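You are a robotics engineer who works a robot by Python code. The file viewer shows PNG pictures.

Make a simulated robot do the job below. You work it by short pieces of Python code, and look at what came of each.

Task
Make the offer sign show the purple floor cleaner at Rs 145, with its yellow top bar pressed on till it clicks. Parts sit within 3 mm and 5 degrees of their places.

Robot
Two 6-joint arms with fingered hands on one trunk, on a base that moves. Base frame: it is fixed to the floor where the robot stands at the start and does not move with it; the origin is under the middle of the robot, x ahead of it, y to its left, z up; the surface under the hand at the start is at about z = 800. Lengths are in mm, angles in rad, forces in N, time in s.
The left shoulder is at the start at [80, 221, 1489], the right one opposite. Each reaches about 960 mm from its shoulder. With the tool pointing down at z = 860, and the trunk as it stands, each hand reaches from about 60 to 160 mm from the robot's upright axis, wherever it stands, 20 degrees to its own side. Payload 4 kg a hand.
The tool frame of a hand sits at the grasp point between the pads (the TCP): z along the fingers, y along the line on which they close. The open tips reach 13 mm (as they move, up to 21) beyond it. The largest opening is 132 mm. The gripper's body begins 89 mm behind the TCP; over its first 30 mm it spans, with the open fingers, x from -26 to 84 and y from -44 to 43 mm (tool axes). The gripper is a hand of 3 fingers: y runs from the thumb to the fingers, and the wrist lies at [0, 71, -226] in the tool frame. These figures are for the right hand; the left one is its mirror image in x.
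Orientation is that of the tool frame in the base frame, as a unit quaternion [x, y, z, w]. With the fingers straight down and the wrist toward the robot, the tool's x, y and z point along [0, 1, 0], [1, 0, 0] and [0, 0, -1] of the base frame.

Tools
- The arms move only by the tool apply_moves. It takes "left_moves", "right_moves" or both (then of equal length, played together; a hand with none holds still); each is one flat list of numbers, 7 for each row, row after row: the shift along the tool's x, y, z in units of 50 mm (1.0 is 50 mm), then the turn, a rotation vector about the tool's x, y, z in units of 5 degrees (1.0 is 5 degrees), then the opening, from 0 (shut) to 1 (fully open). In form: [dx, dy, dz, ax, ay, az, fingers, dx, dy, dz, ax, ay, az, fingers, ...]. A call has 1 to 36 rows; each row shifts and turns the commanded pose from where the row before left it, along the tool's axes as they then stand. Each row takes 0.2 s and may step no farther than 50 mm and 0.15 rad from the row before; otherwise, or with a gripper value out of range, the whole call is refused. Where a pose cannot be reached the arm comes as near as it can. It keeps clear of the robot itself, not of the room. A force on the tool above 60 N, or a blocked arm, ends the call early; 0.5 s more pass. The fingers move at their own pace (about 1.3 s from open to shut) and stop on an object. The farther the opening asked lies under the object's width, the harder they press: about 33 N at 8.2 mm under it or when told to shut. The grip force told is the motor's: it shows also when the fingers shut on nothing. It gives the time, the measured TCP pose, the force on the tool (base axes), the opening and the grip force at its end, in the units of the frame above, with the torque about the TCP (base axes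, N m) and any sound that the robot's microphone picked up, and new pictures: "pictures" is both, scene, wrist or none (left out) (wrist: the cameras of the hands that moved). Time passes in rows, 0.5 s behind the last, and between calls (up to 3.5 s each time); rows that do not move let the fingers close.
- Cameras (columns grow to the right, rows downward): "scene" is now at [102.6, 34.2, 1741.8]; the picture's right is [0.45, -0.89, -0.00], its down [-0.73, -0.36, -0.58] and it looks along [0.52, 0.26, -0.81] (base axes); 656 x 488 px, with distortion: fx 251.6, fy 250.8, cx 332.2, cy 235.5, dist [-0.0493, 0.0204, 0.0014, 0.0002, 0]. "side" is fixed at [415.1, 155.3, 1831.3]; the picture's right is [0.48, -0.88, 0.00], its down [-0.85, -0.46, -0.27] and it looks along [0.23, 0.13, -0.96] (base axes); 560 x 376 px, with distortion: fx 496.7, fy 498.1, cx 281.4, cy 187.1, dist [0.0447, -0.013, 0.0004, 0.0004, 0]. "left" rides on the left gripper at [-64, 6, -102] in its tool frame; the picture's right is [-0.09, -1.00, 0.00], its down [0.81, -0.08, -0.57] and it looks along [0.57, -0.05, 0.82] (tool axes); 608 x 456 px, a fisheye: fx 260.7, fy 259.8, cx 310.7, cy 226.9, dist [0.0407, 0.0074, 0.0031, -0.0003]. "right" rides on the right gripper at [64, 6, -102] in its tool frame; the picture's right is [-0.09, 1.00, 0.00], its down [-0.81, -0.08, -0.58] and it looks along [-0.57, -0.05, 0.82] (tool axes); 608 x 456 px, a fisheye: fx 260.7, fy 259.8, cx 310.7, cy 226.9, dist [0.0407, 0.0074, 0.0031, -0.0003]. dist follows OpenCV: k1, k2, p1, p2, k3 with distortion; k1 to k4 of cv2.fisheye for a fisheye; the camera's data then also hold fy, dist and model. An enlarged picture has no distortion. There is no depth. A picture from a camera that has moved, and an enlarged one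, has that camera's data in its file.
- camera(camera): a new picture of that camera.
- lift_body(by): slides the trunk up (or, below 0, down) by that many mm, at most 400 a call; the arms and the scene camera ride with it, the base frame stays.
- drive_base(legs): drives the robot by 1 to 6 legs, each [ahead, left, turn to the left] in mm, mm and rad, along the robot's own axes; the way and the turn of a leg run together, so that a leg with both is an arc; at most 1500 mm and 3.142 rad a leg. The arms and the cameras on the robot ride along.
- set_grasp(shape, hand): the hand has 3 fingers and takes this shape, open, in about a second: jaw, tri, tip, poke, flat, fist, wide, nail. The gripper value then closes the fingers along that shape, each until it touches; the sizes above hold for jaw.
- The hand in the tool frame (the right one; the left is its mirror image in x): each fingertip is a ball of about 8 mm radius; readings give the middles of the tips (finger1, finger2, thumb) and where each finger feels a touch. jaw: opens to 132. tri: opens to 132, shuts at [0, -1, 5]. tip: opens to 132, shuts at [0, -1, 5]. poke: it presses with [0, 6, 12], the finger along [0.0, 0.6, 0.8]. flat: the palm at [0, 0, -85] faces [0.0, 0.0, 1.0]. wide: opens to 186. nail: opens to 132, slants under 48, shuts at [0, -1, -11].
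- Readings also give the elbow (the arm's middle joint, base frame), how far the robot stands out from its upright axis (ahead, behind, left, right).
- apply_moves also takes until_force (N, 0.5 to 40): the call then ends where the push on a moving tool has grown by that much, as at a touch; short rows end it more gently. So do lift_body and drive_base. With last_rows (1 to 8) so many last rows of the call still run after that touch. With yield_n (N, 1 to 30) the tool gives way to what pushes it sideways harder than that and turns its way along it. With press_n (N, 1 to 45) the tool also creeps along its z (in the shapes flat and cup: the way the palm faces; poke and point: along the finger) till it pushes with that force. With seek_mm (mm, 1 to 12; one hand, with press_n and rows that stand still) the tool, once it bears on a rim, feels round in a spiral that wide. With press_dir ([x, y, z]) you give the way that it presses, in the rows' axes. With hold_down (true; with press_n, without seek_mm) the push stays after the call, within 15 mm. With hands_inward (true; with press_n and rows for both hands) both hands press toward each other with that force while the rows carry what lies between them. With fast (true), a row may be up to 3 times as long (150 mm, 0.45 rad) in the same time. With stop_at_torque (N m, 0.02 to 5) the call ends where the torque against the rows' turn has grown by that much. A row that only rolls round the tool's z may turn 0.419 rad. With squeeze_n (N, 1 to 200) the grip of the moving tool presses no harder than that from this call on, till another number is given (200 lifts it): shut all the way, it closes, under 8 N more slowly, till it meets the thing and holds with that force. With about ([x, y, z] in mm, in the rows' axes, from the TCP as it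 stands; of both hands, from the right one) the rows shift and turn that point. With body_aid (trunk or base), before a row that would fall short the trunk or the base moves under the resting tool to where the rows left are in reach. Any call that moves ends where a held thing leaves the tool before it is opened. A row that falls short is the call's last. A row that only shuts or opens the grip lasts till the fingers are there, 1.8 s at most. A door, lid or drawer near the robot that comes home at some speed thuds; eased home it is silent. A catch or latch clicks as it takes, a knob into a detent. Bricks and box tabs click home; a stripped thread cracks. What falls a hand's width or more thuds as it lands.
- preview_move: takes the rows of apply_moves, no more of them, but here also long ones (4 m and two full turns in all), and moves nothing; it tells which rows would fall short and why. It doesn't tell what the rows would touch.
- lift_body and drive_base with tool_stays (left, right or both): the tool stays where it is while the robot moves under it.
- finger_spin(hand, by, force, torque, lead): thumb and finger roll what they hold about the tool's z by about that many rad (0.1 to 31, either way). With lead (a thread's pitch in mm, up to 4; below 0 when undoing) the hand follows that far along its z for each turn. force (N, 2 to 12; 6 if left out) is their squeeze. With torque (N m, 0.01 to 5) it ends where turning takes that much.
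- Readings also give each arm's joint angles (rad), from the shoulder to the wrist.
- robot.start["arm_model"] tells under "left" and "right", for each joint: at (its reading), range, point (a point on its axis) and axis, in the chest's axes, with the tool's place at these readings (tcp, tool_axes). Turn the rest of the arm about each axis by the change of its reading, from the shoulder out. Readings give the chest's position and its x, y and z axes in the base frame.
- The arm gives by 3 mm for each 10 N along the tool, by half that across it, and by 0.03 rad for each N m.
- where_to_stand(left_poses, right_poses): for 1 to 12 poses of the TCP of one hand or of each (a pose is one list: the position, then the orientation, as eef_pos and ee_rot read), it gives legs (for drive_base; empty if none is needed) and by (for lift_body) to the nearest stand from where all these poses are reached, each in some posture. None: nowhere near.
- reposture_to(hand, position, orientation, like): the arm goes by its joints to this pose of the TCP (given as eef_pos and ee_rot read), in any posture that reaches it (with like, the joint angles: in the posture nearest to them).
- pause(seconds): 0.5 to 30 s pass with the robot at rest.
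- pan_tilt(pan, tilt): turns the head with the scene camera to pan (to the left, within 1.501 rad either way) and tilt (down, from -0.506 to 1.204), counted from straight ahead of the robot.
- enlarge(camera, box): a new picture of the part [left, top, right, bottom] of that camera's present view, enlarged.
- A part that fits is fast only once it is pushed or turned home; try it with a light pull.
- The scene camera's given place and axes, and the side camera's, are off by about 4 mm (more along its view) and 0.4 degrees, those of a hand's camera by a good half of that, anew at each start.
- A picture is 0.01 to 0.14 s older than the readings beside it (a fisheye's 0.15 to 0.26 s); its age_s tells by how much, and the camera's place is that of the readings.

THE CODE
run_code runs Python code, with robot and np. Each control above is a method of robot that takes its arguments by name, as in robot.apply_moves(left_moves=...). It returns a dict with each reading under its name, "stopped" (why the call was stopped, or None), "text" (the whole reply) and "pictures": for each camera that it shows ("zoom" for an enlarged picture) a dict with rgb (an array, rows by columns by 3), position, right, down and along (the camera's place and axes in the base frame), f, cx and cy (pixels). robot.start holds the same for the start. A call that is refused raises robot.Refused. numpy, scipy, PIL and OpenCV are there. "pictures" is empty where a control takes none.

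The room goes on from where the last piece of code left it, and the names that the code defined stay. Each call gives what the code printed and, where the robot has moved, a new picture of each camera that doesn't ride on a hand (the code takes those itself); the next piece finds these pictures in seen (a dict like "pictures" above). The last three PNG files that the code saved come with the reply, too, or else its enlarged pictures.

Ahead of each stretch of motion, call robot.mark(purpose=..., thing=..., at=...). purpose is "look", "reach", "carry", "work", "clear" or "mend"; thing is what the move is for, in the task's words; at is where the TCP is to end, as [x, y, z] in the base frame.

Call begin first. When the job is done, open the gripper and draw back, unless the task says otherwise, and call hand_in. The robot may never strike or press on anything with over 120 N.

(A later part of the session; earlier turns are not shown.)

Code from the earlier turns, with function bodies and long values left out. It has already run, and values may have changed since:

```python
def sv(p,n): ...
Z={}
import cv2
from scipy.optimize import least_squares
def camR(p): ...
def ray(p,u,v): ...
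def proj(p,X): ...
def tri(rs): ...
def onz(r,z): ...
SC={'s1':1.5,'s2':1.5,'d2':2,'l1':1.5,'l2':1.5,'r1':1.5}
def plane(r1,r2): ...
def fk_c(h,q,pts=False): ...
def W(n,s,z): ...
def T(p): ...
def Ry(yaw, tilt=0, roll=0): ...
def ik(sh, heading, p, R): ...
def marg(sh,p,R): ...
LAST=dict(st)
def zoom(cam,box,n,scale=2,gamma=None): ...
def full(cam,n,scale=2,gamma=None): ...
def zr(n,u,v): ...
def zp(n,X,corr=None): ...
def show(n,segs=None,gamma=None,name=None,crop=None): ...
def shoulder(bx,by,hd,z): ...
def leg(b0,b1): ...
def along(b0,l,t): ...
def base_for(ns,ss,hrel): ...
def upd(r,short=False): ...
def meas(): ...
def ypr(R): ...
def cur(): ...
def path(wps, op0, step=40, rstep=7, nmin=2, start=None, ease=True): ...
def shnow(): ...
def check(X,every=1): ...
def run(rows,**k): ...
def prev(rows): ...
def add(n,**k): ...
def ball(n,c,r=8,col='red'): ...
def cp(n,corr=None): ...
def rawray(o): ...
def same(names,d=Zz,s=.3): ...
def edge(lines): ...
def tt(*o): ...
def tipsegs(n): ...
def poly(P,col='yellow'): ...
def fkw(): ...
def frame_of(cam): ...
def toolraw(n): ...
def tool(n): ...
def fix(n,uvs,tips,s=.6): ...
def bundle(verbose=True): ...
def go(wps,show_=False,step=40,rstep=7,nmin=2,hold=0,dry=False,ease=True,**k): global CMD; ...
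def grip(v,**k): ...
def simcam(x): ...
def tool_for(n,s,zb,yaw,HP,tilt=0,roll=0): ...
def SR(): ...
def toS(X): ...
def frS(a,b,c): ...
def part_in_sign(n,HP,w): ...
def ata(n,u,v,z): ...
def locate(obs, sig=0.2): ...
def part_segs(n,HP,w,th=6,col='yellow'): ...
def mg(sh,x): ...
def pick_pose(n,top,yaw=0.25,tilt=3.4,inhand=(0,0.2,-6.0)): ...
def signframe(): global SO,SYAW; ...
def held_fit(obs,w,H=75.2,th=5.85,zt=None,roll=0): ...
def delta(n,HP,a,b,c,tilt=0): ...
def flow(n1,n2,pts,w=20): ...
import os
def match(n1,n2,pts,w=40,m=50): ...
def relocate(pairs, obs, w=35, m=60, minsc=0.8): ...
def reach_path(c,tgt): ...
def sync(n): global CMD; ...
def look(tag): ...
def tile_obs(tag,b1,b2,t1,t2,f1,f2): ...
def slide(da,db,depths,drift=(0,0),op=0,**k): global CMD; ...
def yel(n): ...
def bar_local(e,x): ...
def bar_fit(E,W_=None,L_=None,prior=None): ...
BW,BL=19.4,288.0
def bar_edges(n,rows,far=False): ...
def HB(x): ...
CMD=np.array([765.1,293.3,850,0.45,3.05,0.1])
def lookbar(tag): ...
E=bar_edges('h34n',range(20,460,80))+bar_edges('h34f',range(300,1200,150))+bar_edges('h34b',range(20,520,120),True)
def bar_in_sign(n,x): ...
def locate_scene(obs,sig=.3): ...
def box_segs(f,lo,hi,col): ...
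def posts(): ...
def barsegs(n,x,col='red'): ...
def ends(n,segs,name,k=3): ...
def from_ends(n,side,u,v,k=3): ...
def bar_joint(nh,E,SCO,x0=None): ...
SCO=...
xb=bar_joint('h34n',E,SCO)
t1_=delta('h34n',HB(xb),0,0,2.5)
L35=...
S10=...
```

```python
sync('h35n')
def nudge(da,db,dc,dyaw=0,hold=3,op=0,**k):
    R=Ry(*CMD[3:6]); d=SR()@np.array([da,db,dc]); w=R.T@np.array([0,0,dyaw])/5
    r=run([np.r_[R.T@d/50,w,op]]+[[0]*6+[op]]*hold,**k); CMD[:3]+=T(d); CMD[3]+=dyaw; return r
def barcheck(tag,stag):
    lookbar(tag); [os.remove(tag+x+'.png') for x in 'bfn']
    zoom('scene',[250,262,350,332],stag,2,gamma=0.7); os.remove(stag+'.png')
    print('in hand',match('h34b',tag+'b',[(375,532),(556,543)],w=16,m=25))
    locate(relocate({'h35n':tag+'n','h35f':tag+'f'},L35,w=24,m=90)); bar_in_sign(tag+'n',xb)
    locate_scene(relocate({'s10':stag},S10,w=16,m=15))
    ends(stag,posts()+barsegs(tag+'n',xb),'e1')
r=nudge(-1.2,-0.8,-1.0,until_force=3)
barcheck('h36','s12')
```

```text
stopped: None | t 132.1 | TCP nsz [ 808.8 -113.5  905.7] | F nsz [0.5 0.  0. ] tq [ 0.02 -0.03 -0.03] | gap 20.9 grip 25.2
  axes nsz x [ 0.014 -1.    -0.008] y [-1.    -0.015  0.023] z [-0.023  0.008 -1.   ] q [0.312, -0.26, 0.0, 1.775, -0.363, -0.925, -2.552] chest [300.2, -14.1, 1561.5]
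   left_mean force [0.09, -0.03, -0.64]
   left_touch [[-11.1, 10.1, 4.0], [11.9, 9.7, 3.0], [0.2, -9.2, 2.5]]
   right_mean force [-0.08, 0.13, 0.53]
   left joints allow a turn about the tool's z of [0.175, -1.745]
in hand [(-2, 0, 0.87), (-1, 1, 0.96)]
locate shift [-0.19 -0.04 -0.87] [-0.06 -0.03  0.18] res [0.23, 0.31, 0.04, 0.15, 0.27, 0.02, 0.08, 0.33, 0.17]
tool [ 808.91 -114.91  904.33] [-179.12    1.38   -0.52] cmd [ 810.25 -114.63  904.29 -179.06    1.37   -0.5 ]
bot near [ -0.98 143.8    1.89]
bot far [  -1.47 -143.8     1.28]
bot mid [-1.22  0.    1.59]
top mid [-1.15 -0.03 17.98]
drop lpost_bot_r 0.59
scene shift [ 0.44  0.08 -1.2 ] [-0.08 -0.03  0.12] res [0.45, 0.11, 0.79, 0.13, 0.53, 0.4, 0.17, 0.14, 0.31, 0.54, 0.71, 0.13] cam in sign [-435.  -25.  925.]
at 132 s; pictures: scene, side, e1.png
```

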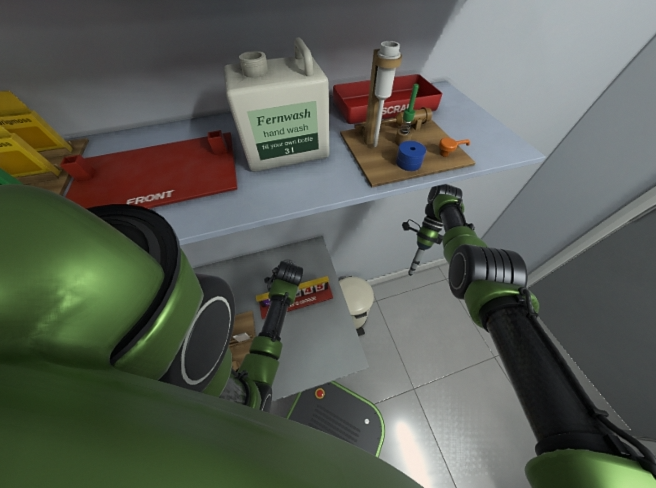

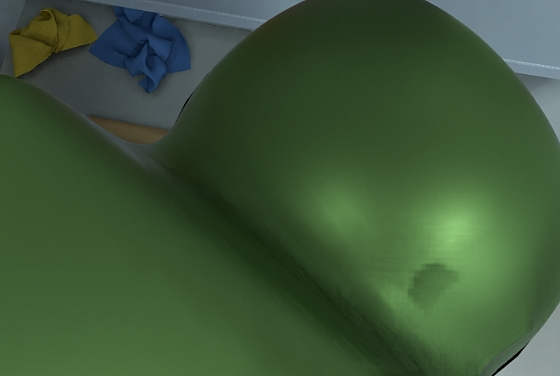

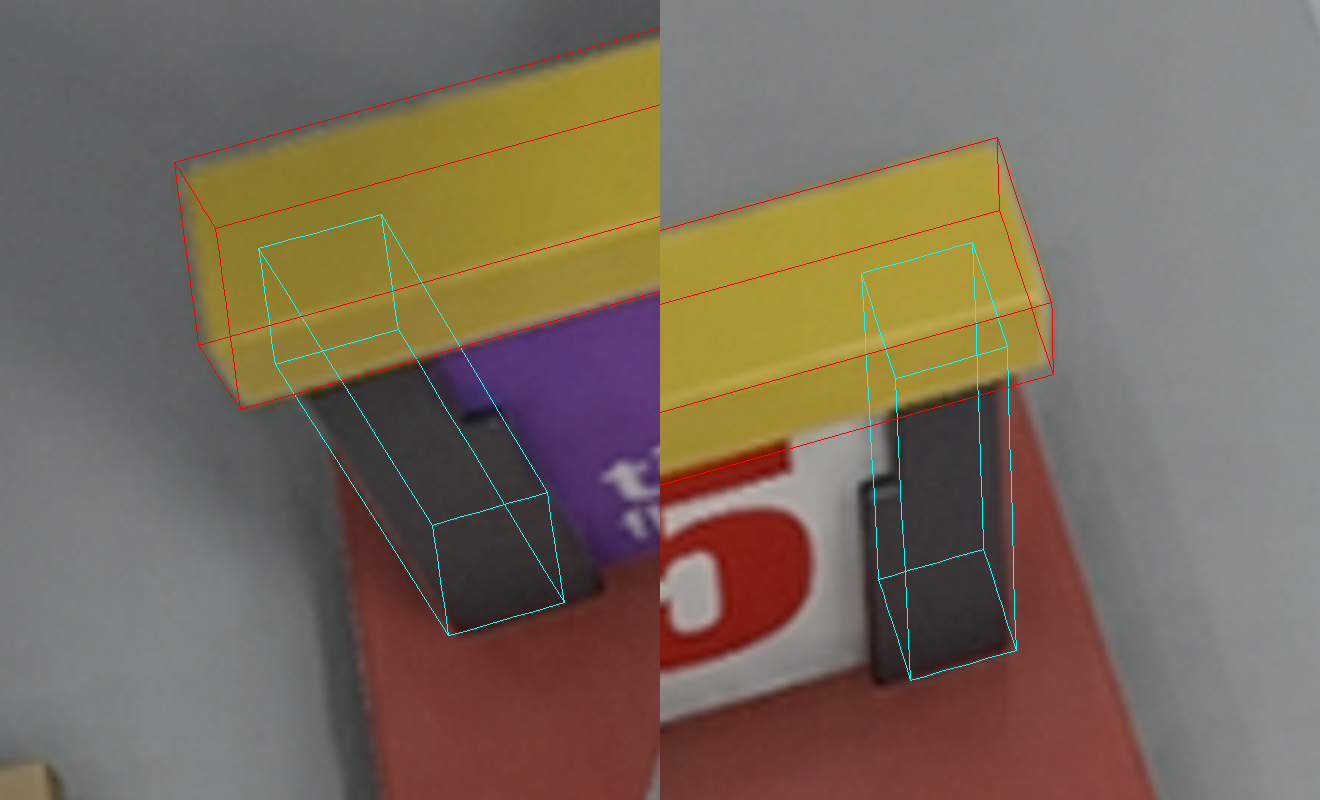

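```python
sync('h36n')
r=slide(0.95,0,[0.2,0.5,0.9,1.4,2,2.8,3.8,5,6.5,8,9.5,11,12.5,14,15.5],until_force=3)
print(r['text'].split('left_shape')[0][-400:]); print([k for k in r if 'sound' in k or 'hear' in k])
r=upd(robot.pause(seconds=0.5))
barcheck('h37','s13')
```

```text
stopped: stopped in row 14 (left hand): the force on the tool changed by as much as was asked; the commanded pose now lies on the row's line, as far along as the tool got | t 135.4 | TCP nsz [ 810.4 -113.2  895.6] | F nsz [ 0.3 -0.1 -0.7] tq [ 0.03 -0.03  0.03] | gap 20.9 grip 24.6
  axes nsz x [ 0.017 -1.    -0.008] y [-1.    -0.017  0.026] z [-0.026  0.008 -1.   ] q [0.314, -0.253, 0.0, 1.74, -0.368, -0.899, -2.543] chest [300.5, -14.0, 1561.4]
   left_touch [[-12.2, 9.8, 3.4], [11.9, 10.1, 2.4], [0.8, -9.1, 1.7]]
   left joints allow a turn about the tool's z of [0.175, -1.92]
   heard snap
   stopped in row 14 (left hand) the force on the tool changed by as much as was asked; the commanded pose now lies on the row's line, as far along as the tool got
  went [  1.6   0.4 -10.1]
time_s: 135.4
left_eef_pos: [807.7, 130.8, 895.6]
left_ee_rot: [0.81, -0.587, -0.011, 0.008]
left_ft_force: [0.3, 0.0, -0.7]
left_ft_torque: [0.04, -0.02, 0.03]
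left_finger_gap: 20.9
left_finger_force: 24.6

['heard']
stopped: None | t 135.9 | TCP nsz [ 810.4 -113.2  895.7] | F nsz [ 0.7  0.4 -1.5] tq [0.01 0.02 0.04] | gap 20.9 grip 24.4
  axes nsz x [ 0.017 -1.    -0.008] y [-1.    -0.017  0.023] z [-0.023  0.008 -1.   ] q [0.314, -0.253, 0.0, 1.74, -0.368, -0.899, -2.543] chest [300.5, -14.0, 1561.5]
   left_mean force [0.5, 0.44, -1.39]
   left_touch [[-12.3, 10.8, 2.6], [11.8, 9.2, 2.9], [0.5, -9.1, 2.1]]
   right_mean force [-0.03, 0.08, 0.22]
in hand [(-2, 4, 0.88), (0, 3, 0.93)]
locate shift [ 0.83 -0.17 -1.89] [-0.01 -0.01  0.09] res [0.16, 0.29, 0.03, 0.07, 0.23, 0.11, 0.03, 0.26, 0.26]
tool [ 810.06 -114.71  894.57] [-179.05    1.36   -0.47] cmd [ 810.49 -114.56  894.23 -179.12    1.38   -0.52]
bot near [  0.02 143.98  -8.  ]
bot far [  -0.16 -143.62   -8.35]
bot mid [-0.07  0.18 -8.18]
top mid [-0.01  0.16  8.22]
drop lpost_bot_r 0.56
scene shift [ 0.41  0.07 -1.13] [-0.08 -0.03  0.12] res [0.46, 0.11, 0.79, 0.13, 0.53, 0.39, 0.18, 0.13, 0.31, 0.54, 0.71, 0.13] cam in sign [-435.  -25.  925.]
at 136 s; pictures: scene, side, e1.png
```

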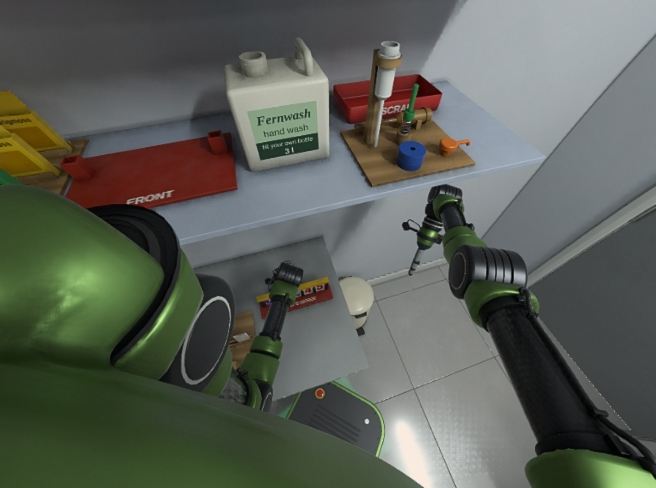

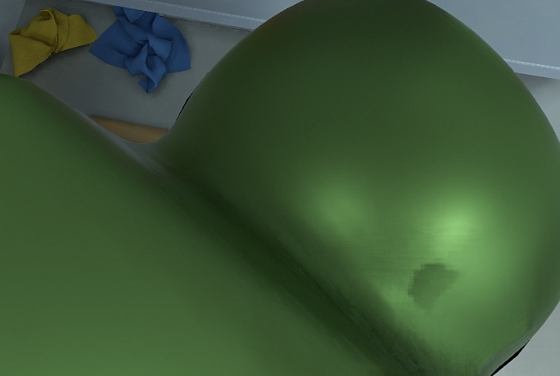

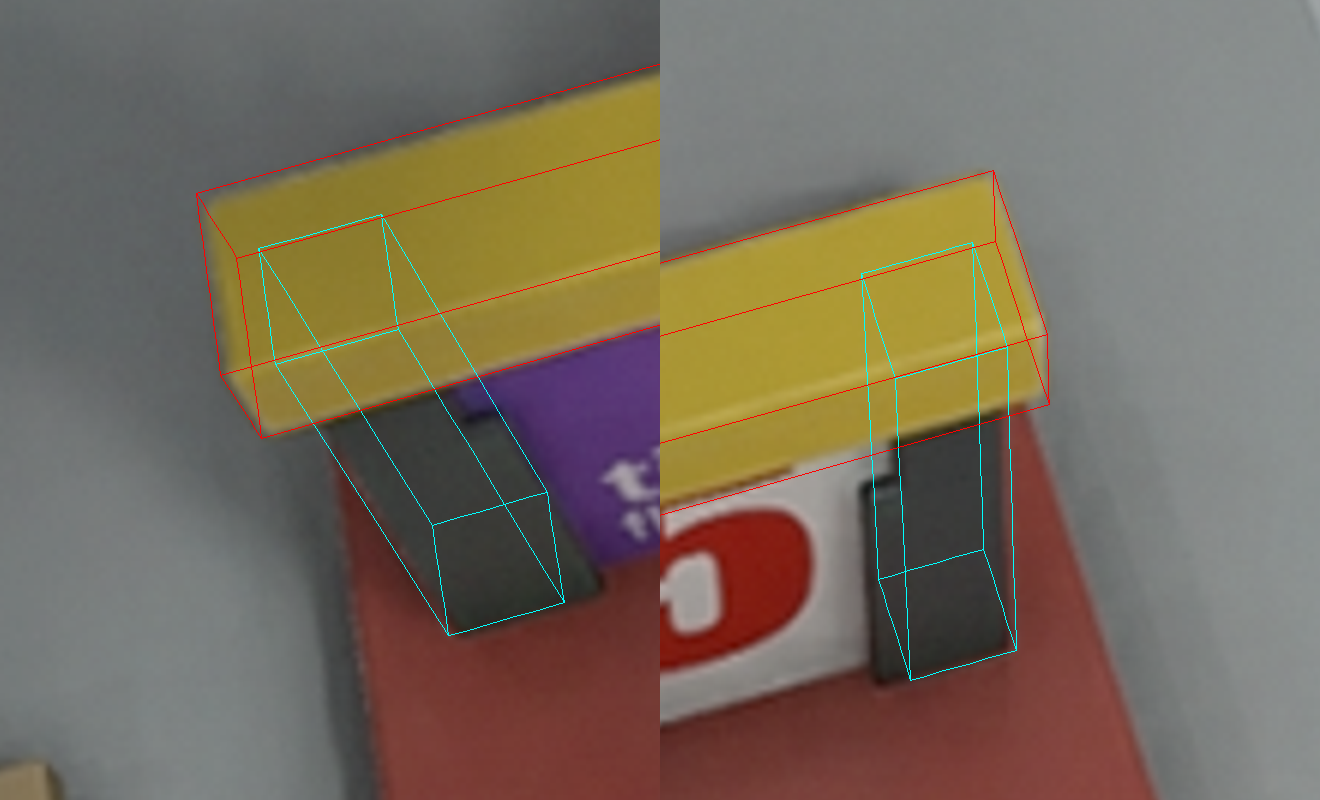

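```python
import inspect
zoom('scene',[250,262,350,332],'s14a',2,gamma=.7)
full('left','h38a')
print(LAST['left_ft_force'],LAST['left_ft_torque'])
```

```text
[0.5, 0.6, -1.5] [0.0, 0.02, 0.04]
at 136 s; pictures: s14a.png, h38a.png
```

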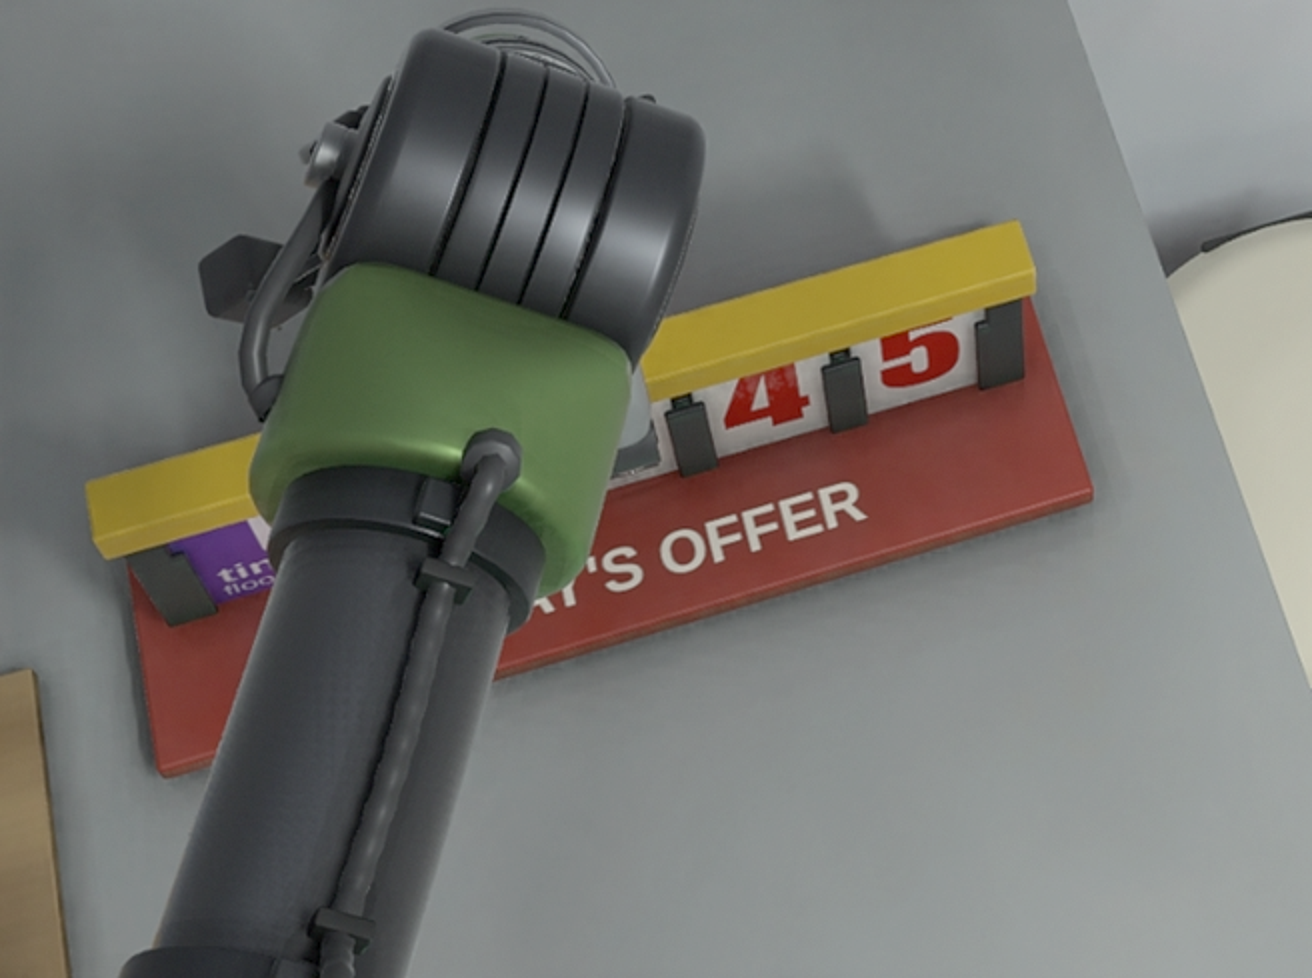

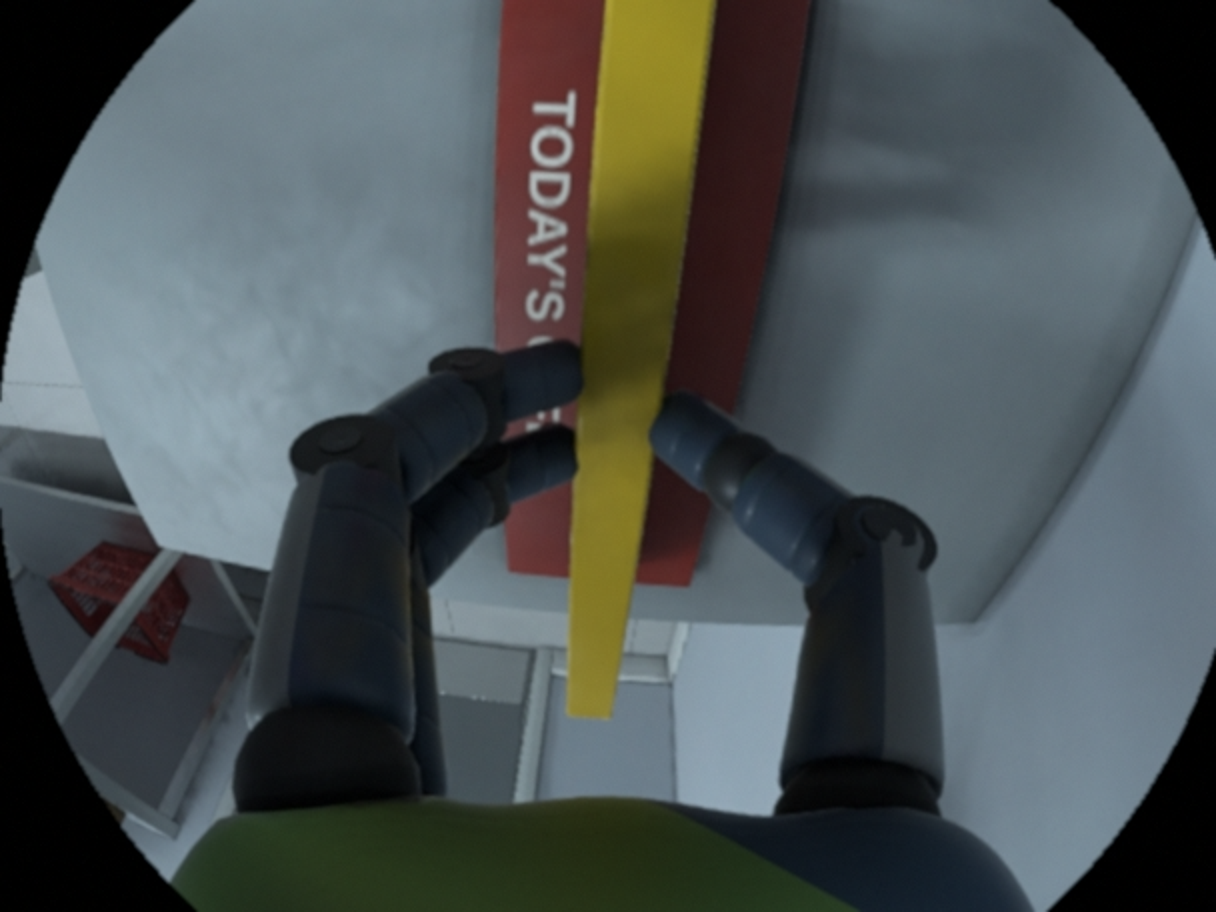

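```python
robot.mark(purpose='work',thing='yellow top bar',at=[float(v) for v in W(810.3,-114.7,892)])
r=slide(0,0,[1.5,3,4.5,6,7.5,9],until_force=15)
print(r['text'][:1500])
```

```text
stopped: stopped in row 6 (left hand): the force on the tool changed by as much as was asked; the commanded pose now lies on the row's line, as far along as the tool got | t 137.8 | TCP nsz [ 810.6 -113.5  895.1] | F nsz [-0.6  4.2  3.2] tq [ 0.03  0.01 -0.02] | gap 21.5 grip 25.2
  axes nsz x [ 0.014 -1.    -0.01 ] y [-1.    -0.015  0.024] z [-0.024  0.009 -1.   ] q [0.312, -0.25, 0.0, 1.737, -0.37, -0.901, -2.541] chest [299.5, -13.4, 1561.3]
   left_touch [[-11.9, 10.2, 2.4], [12.0, 10.0, 3.3], [-0.1, -9.5, 1.9]]
   left joints allow a turn about the tool's z of [0.175, -1.92]
   stopped in row 6 (left hand) the force on the tool changed by as much as was asked; the commanded pose now lies on the row's line, as far along as the tool got
  went [ 0.2 -0.3 -0.6]
time_s: 137.8
left_eef_pos: [808.0, 130.6, 895.1]
left_ee_rot: [0.809, -0.588, -0.011, 0.007]
left_ft_force: [-1.8, 3.8, 3.2]
left_ft_torque: [0.03, 0.02, -0.02]
left_finger_gap: 21.5
left_finger_force: 25.2
left_shape: jaw
left_fingertips: [[-11.7, 14.2, 3.5], [12.3, 14.8, 4.2], [-0.5, -14.9, 2.2]]
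left_touch: [[-11.9, 10.2, 2.4], [12.0, 10.0, 3.3], [-0.1, -9.5, 1.9]]
left_joint angles: [0.312, -0.25, 0.0, 1.737, -0.37, -0.901, -2.541]
left_elbow: [409.5, 156.9, 1189.7]
right_eef_pos: [865.7, -321.4, 1059.3]
right_ee_rot: [0.849, 0.528, -0.001, -0.001]
right_ft_force: [-0.7, 0.1, -0.9]
right_ft_torque: [-0.02, 0.01, 0.01]
right_finger_gap: 131.9
right_finger_force: 0.1
right_shape: jaw
right_fingertips: [[12.3, 73.5, 5.1], [-11.9, 73.8, 5.1], [-0.1, -74.7, 4.0]]
right_joint angles: [-0.298, 1.044, 0.0, 0.278, 0.208, -1.991, 0.318]
right_elbow: [608.1, -300.5, 1406.6]
left joints allow a turn about the tool's z of: [0.175, -1.92]
trunk travel left (down, up): [-815.0, 25.0]
robot x, y, heading: [296.9, -15.3, -0.457]
stands out: [781.0, 290.0, 423.0, 309.0]
chest position: [299.5, -13.4, 1561.3]
chest axes: [[0.8968, -0.4423, -0.0021], [0.4423, 0.8968, -0.001], [0.0024, 0.0, 1.0]]
head pan, tilt: [0.466, 0.944]
stopped in row 6 (left hand): the force on the tool changed by as much as was asked; the commanded pose now lies on the row's line, as far along as the tool got
at 138 s; pictures: scene, side
```

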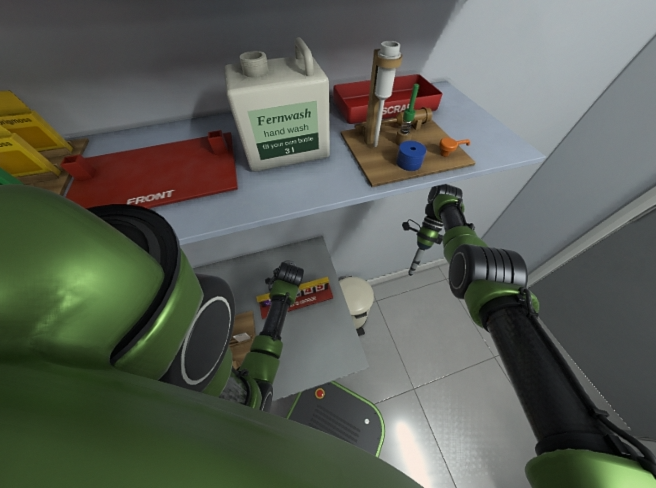

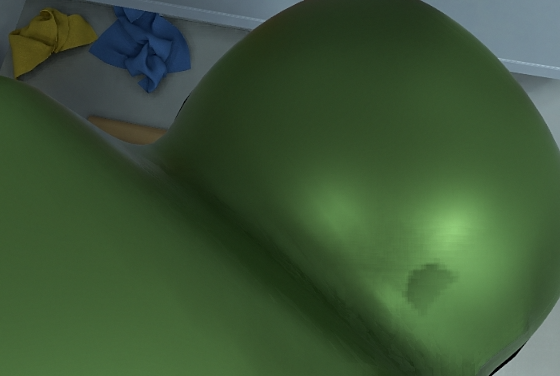

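```python
barcheck('h38','s14')
```

```text
in hand [(-4, 12, 0.84), (-2, 11, 0.93)]
locate shift [ 0.8   1.   -1.74] [ 0.05 -0.06  0.06] res [0.17, 0.28, 0.07, 0.08, 0.18, 0.1, 0.05, 0.25, 0.13]
tool [ 810.38 -115.05  893.84] [-179.07    1.45   -0.54] cmd [ 810.72 -114.84  893.63 -179.12    1.38   -0.52]
bot near [  0.36 143.65  -8.55]
bot far [   0.08 -143.95   -9.27]
bot mid [ 0.22 -0.15 -8.91]
top mid [ 0.31 -0.19  7.49]
drop lpost_bot_r 0.59
scene shift [ 0.49  0.05 -1.43] [-0.08 -0.03  0.11] res [0.48, 0.09, 0.78, 0.11, 0.54, 0.67, 0.18, 0.14, 0.32, 0.56, 0.69, 0.11] cam in sign [-435.  -24.  925.]
at 138 s; pictures: e1.png
```

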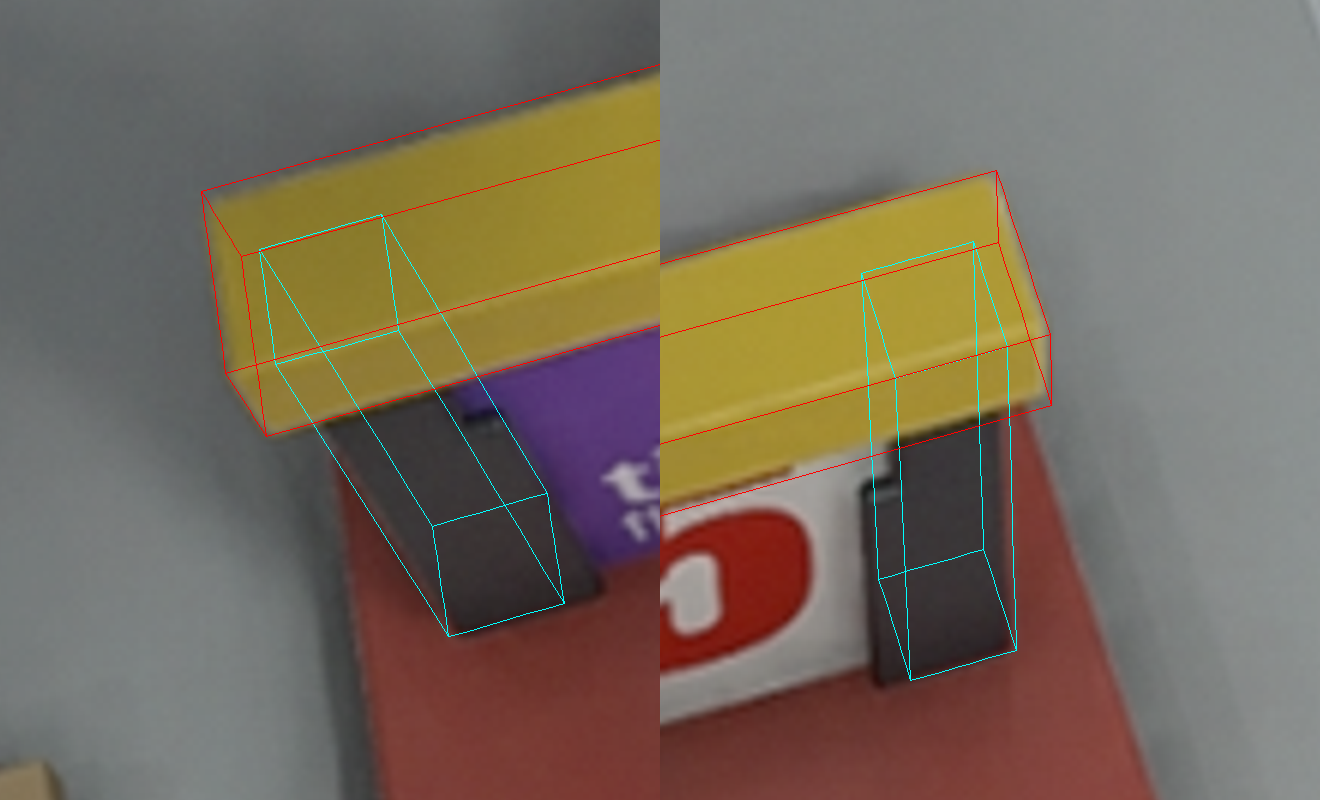

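```python
print([k for k in Z if k.startswith('s1') or k.startswith('h3')])
show('h38b',barsegs('h38n',xb),gamma=.8,name='o1')
show('h37b',barsegs('h37n',xb),gamma=.8,name='o2')
```

```text
['s1', 'h3', 'h30', 'h31b', 'h31n', 'h31m', 'h32b', 'h32n', 'h32m', 'h33', 's10', 'h34b', 'h34f', 'h34n', 'h35b', 'h35f', 'h35n', 's11', 'h36b', 'h36f', 'h36n', 's12', 'h37b', 'h37f', 'h37n', 's13', 's14a', 'h38a', 'h38b', 'h38f', 'h38n', 's14']
at 138 s; pictures: o1.png, o2.png
```

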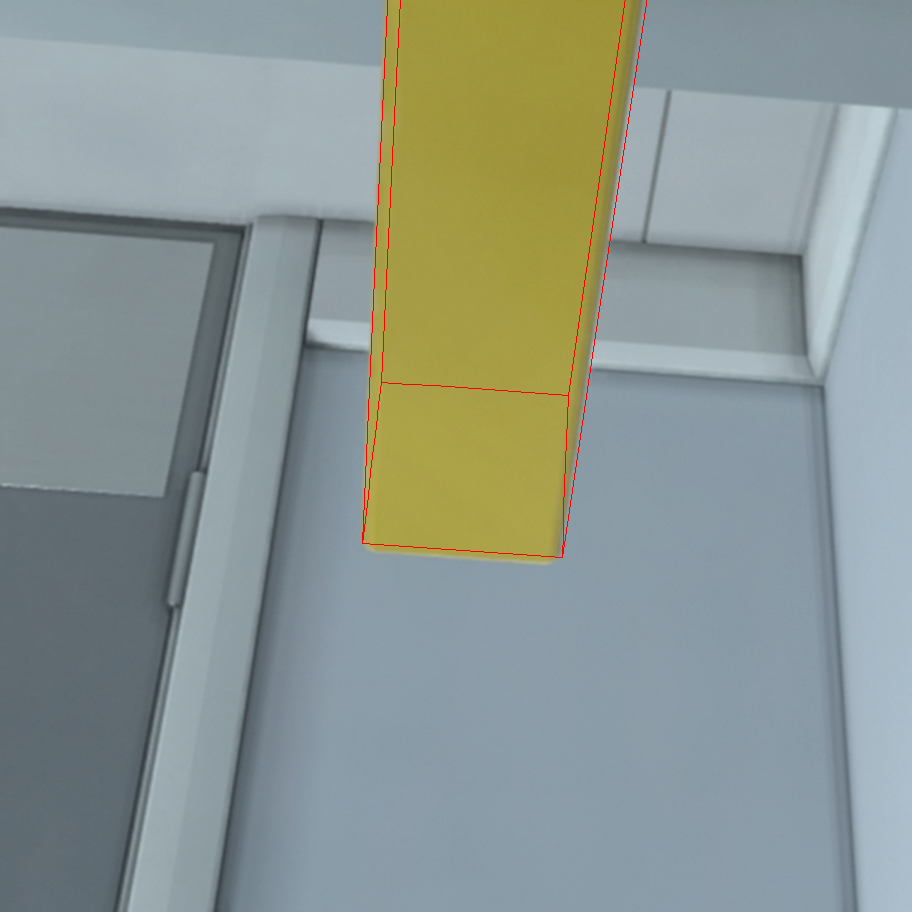

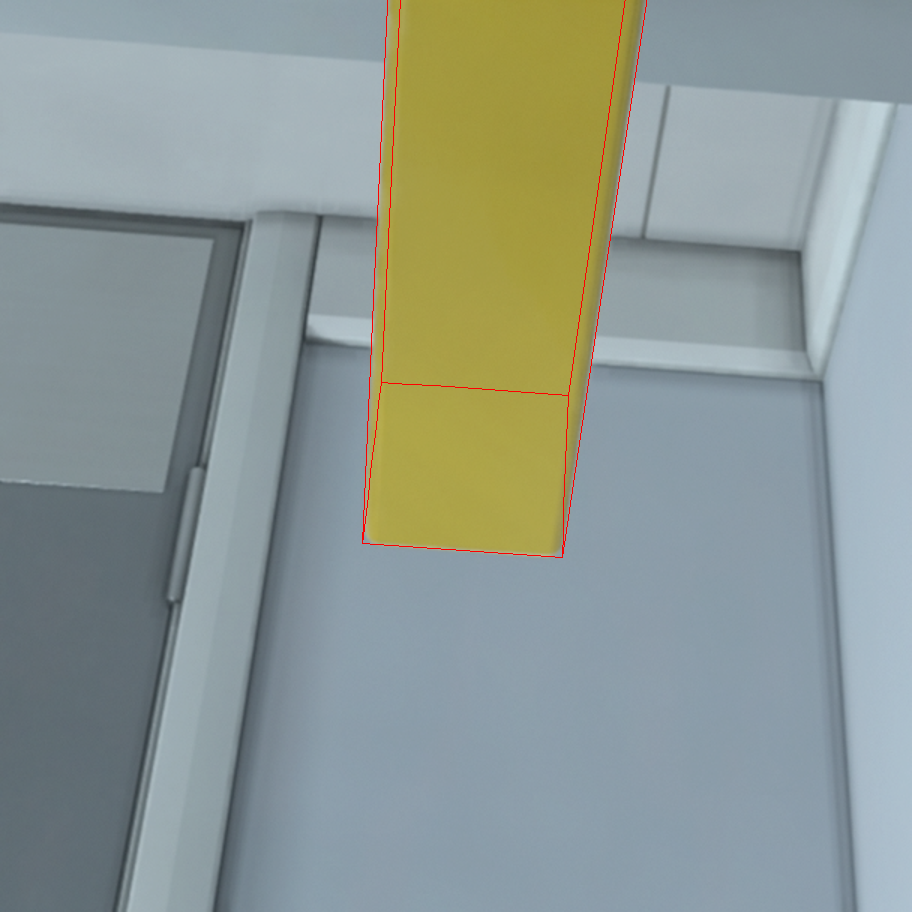

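```python
from PIL import Image, ImageDraw
def rectify(n,a0,b0,b1,c0,c1,ppm=12,gamma=.6):
    bs=np.arange(b0,b1,-1/ppm); cs=np.arange(c0,c1,-1/ppm)
    B,C=np.meshgrid(bs,cs)
    O=frS(0,0,0); P=O+ (SR()@np.stack([np.full(B.size,a0),B.ravel(),C.ravel()])).T
    uv=zp(n,P); s=SC[n]
    mx=((uv[:,0]+.5)/s-.5).reshape(B.shape).astype(np.float32); my=((uv[:,1]+.5)/s-.5).reshape(B.shape).astype(np.float32)
    a=cv2.remap(Z[n]['rgb'],mx,my,cv2.INTER_CUBIC); a=(255*(a/255.)**gamma).astype(np.uint8)
    im=Image.fromarray(a); d=ImageDraw.Draw(im)
    for c in range(int(c1),int(c0)+1):
        if c%10==0: y=(c0-c)*ppm; d.line([(0,y),(14,y)],fill='cyan'); d.line([(im.width-14,y),(im.width,y)],fill='cyan'); d.text((16,y-5),str(c),fill='cyan')
    return im
print(frS(1,2,3)-frS(0,0,0), SR()@np.array([1,2,3]))
ims=[rectify(n,-9.7,b0,b0-50,25,-85,ppm=8) for n in ('s13','s14') for b0 in (155,-105)]
im=Image.new('RGB',(sum(i.width for i in ims),ims[0].height)); x=0
for i in ims: im.paste(i,(x,0)); x+=i.width
im.save('r1.png')
```

```text
[0.336 2.211 3.   ] [0.336 2.211 3.   ]
at 138 s; pictures: r1.png
```

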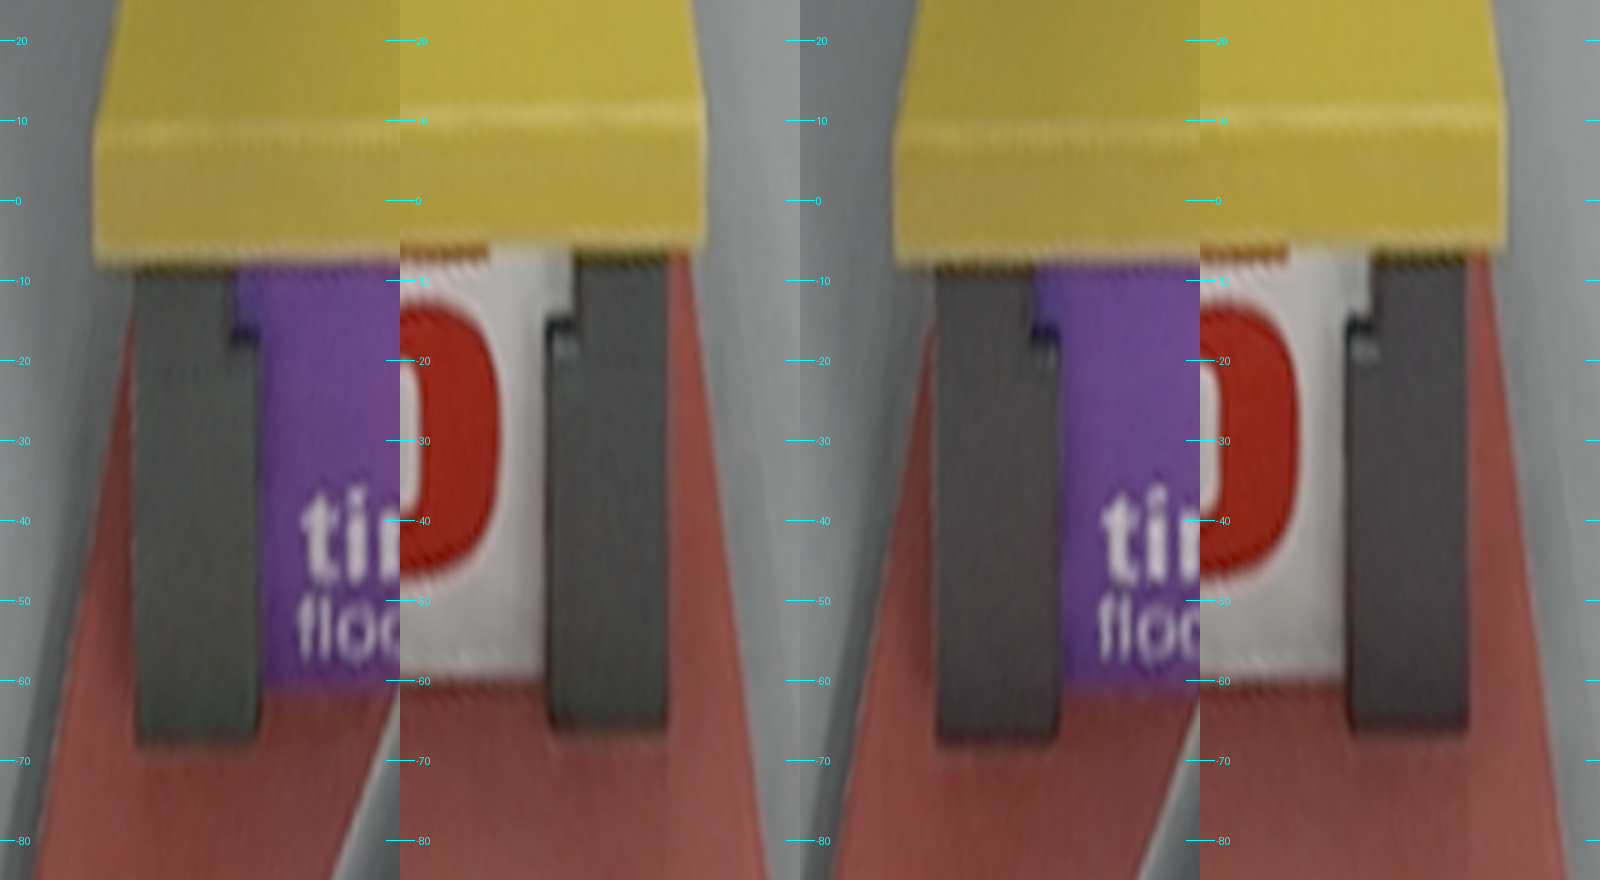

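```python
robot.mark(purpose='work',thing='yellow top bar',at=[float(v) for v in W(810.6,-114.4,895.5)])
r=nudge(0,0.4,2.2,hold=4)
print([ (k,v) for k,v in r.items() if 'mean' in k or 'heard' in k])
barcheck('h39','s15')
```

```text
stopped: None | t 138.8 | TCP nsz [ 810.5 -113.2  895.3] | F nsz [-0.3  1.3 -0.5] tq [-0.    0.06  0.02] | gap 21.4 grip 24.9
  axes nsz x [ 0.017 -1.    -0.008] y [-1.    -0.017  0.026] z [-0.026  0.008 -1.   ] q [0.316, -0.251, 0.0, 1.738, -0.368, -0.899, -2.543] chest [299.7, -13.9, 1561.5]
   left_mean force [-1.29, 1.43, 0.36]
   left_touch [[-11.7, 10.5, 2.9], [12.3, 9.5, 3.4], [0.8, -9.1, 1.7]]
   right_mean force [-0.16, -0.12, -0.06]
   left joints allow a turn about the tool's z of [0.175, -1.92]
[('left_mean force', [-1.29, 1.43, 0.36]), ('right_mean force', [-0.16, -0.12, -0.06])]
in hand [(-4, 7, 0.85), (-2, 6, 0.95)]
locate shift [ 1.03  1.04 -1.57] [0.05 0.02 0.07] res [0.11, 0.33, 0.03, 0.09, 0.19, 0.13, 0.07, 0.21, 0.18]
tool [ 810.41 -114.79  894.2 ] [-179.04    1.47   -0.46] cmd [ 810.71 -114.44  895.83 -179.12    1.38   -0.52]
bot near [  0.31 143.88  -8.41]
bot far [   0.18 -143.72   -8.68]
bot mid [ 0.24  0.08 -8.55]
top mid [0.34 0.07 7.85]
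drop lpost_bot_r 0.6
scene shift [ 0.47  0.06 -1.24] [-0.09 -0.03  0.12] res [0.46, 0.11, 0.79, 0.13, 0.53, 0.4, 0.17, 0.14, 0.31, 0.54, 0.7, 0.12] cam in sign [-435.  -25.  925.]
at 139 s; pictures: scene, side, e1.png
```

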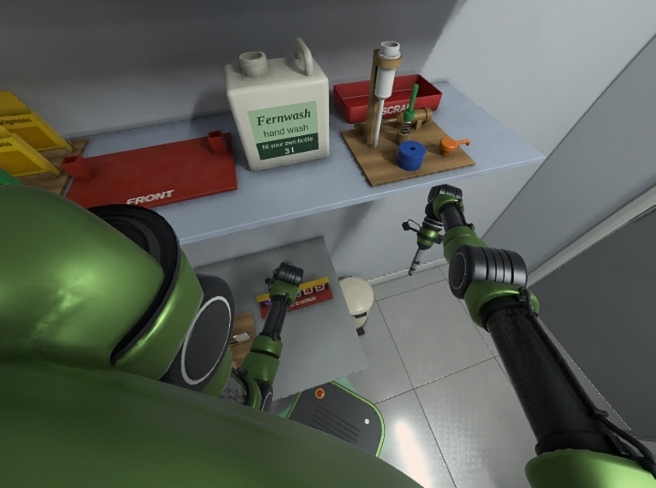

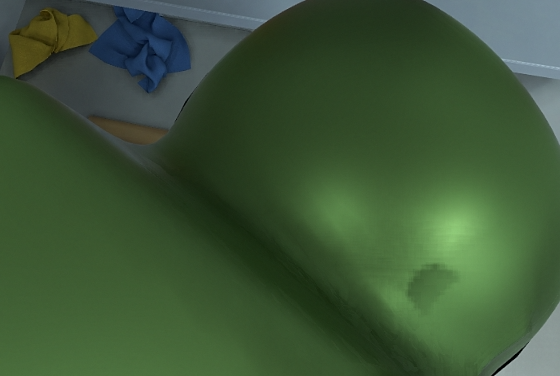

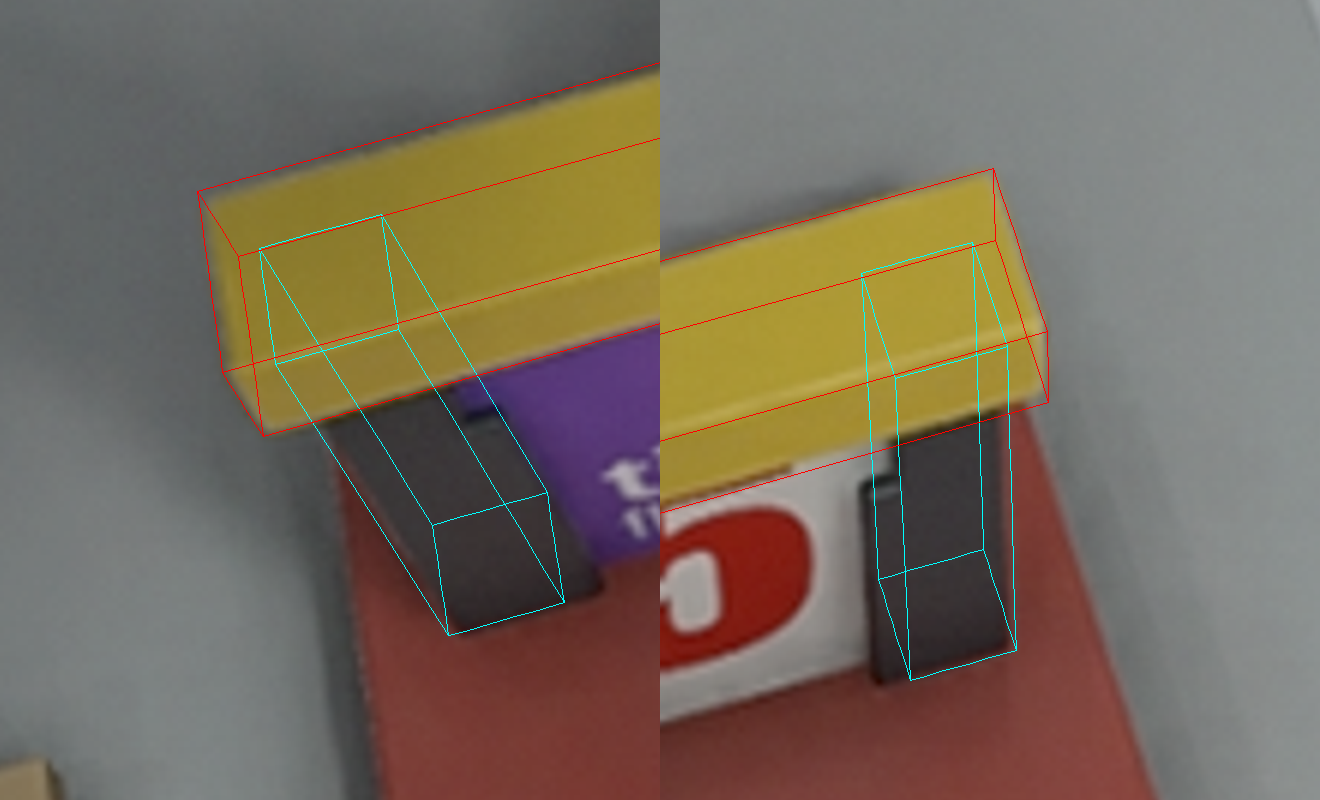

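```python
r=nudge(0,0.2,3.0,hold=4)
barcheck('h40','s16')
```

```text
stopped: None | t 139.9 | TCP nsz [ 810.3 -113.1  896.1] | F nsz [ 1.2 -1.8 -7.4] tq [-0.05  0.03 -0.02] | gap 21.0 grip 25.1
  axes nsz x [ 0.017 -1.    -0.008] y [-1.    -0.017  0.026] z [-0.026  0.008 -1.   ] q [0.316, -0.257, 0.0, 1.745, -0.368, -0.901, -2.543] chest [300.2, -14.0, 1562.0]
   left_mean force [1.72, -0.65, -6.44]
   left_touch [[-11.9, 9.8, 3.9], [12.4, 10.0, 4.9], [0.5, -9.8, 1.8]]
   right_mean force [0.12, 0.02, -0.35]
   left joints allow a turn about the tool's z of [0.175, -1.745]
in hand [(1, -1, 0.89), (1, -2, 0.94)]
locate shift [-0.95  0.8  -0.36] [0.07 0.1  0.03] res [0.18, 0.28, 0.06, 0.08, 0.25, 0.14, 0.02, 0.22, 0.21]
tool [ 810.   -114.6   895.04] [-179.07    1.42   -0.43] cmd [ 810.71 -114.24  898.83 -179.12    1.38   -0.52]
bot near [ -0.03 144.08  -7.63]
bot far [  -0.26 -143.52   -7.78]
bot mid [-0.15  0.28 -7.71]
top mid [-0.06  0.27  8.69]
drop lpost_bot_r 0.57
scene shift [ 0.51  0.15 -1.39] [-0.08 -0.03  0.12] res [0.73, 0.17, 0.87, 0.09, 0.35, 0.41, 0.2, 0.22, 0.3, 0.52, 0.77, 0.18] cam in sign [-433.  -25.  925.]
at 140 s; pictures: scene, side, e1.png
```

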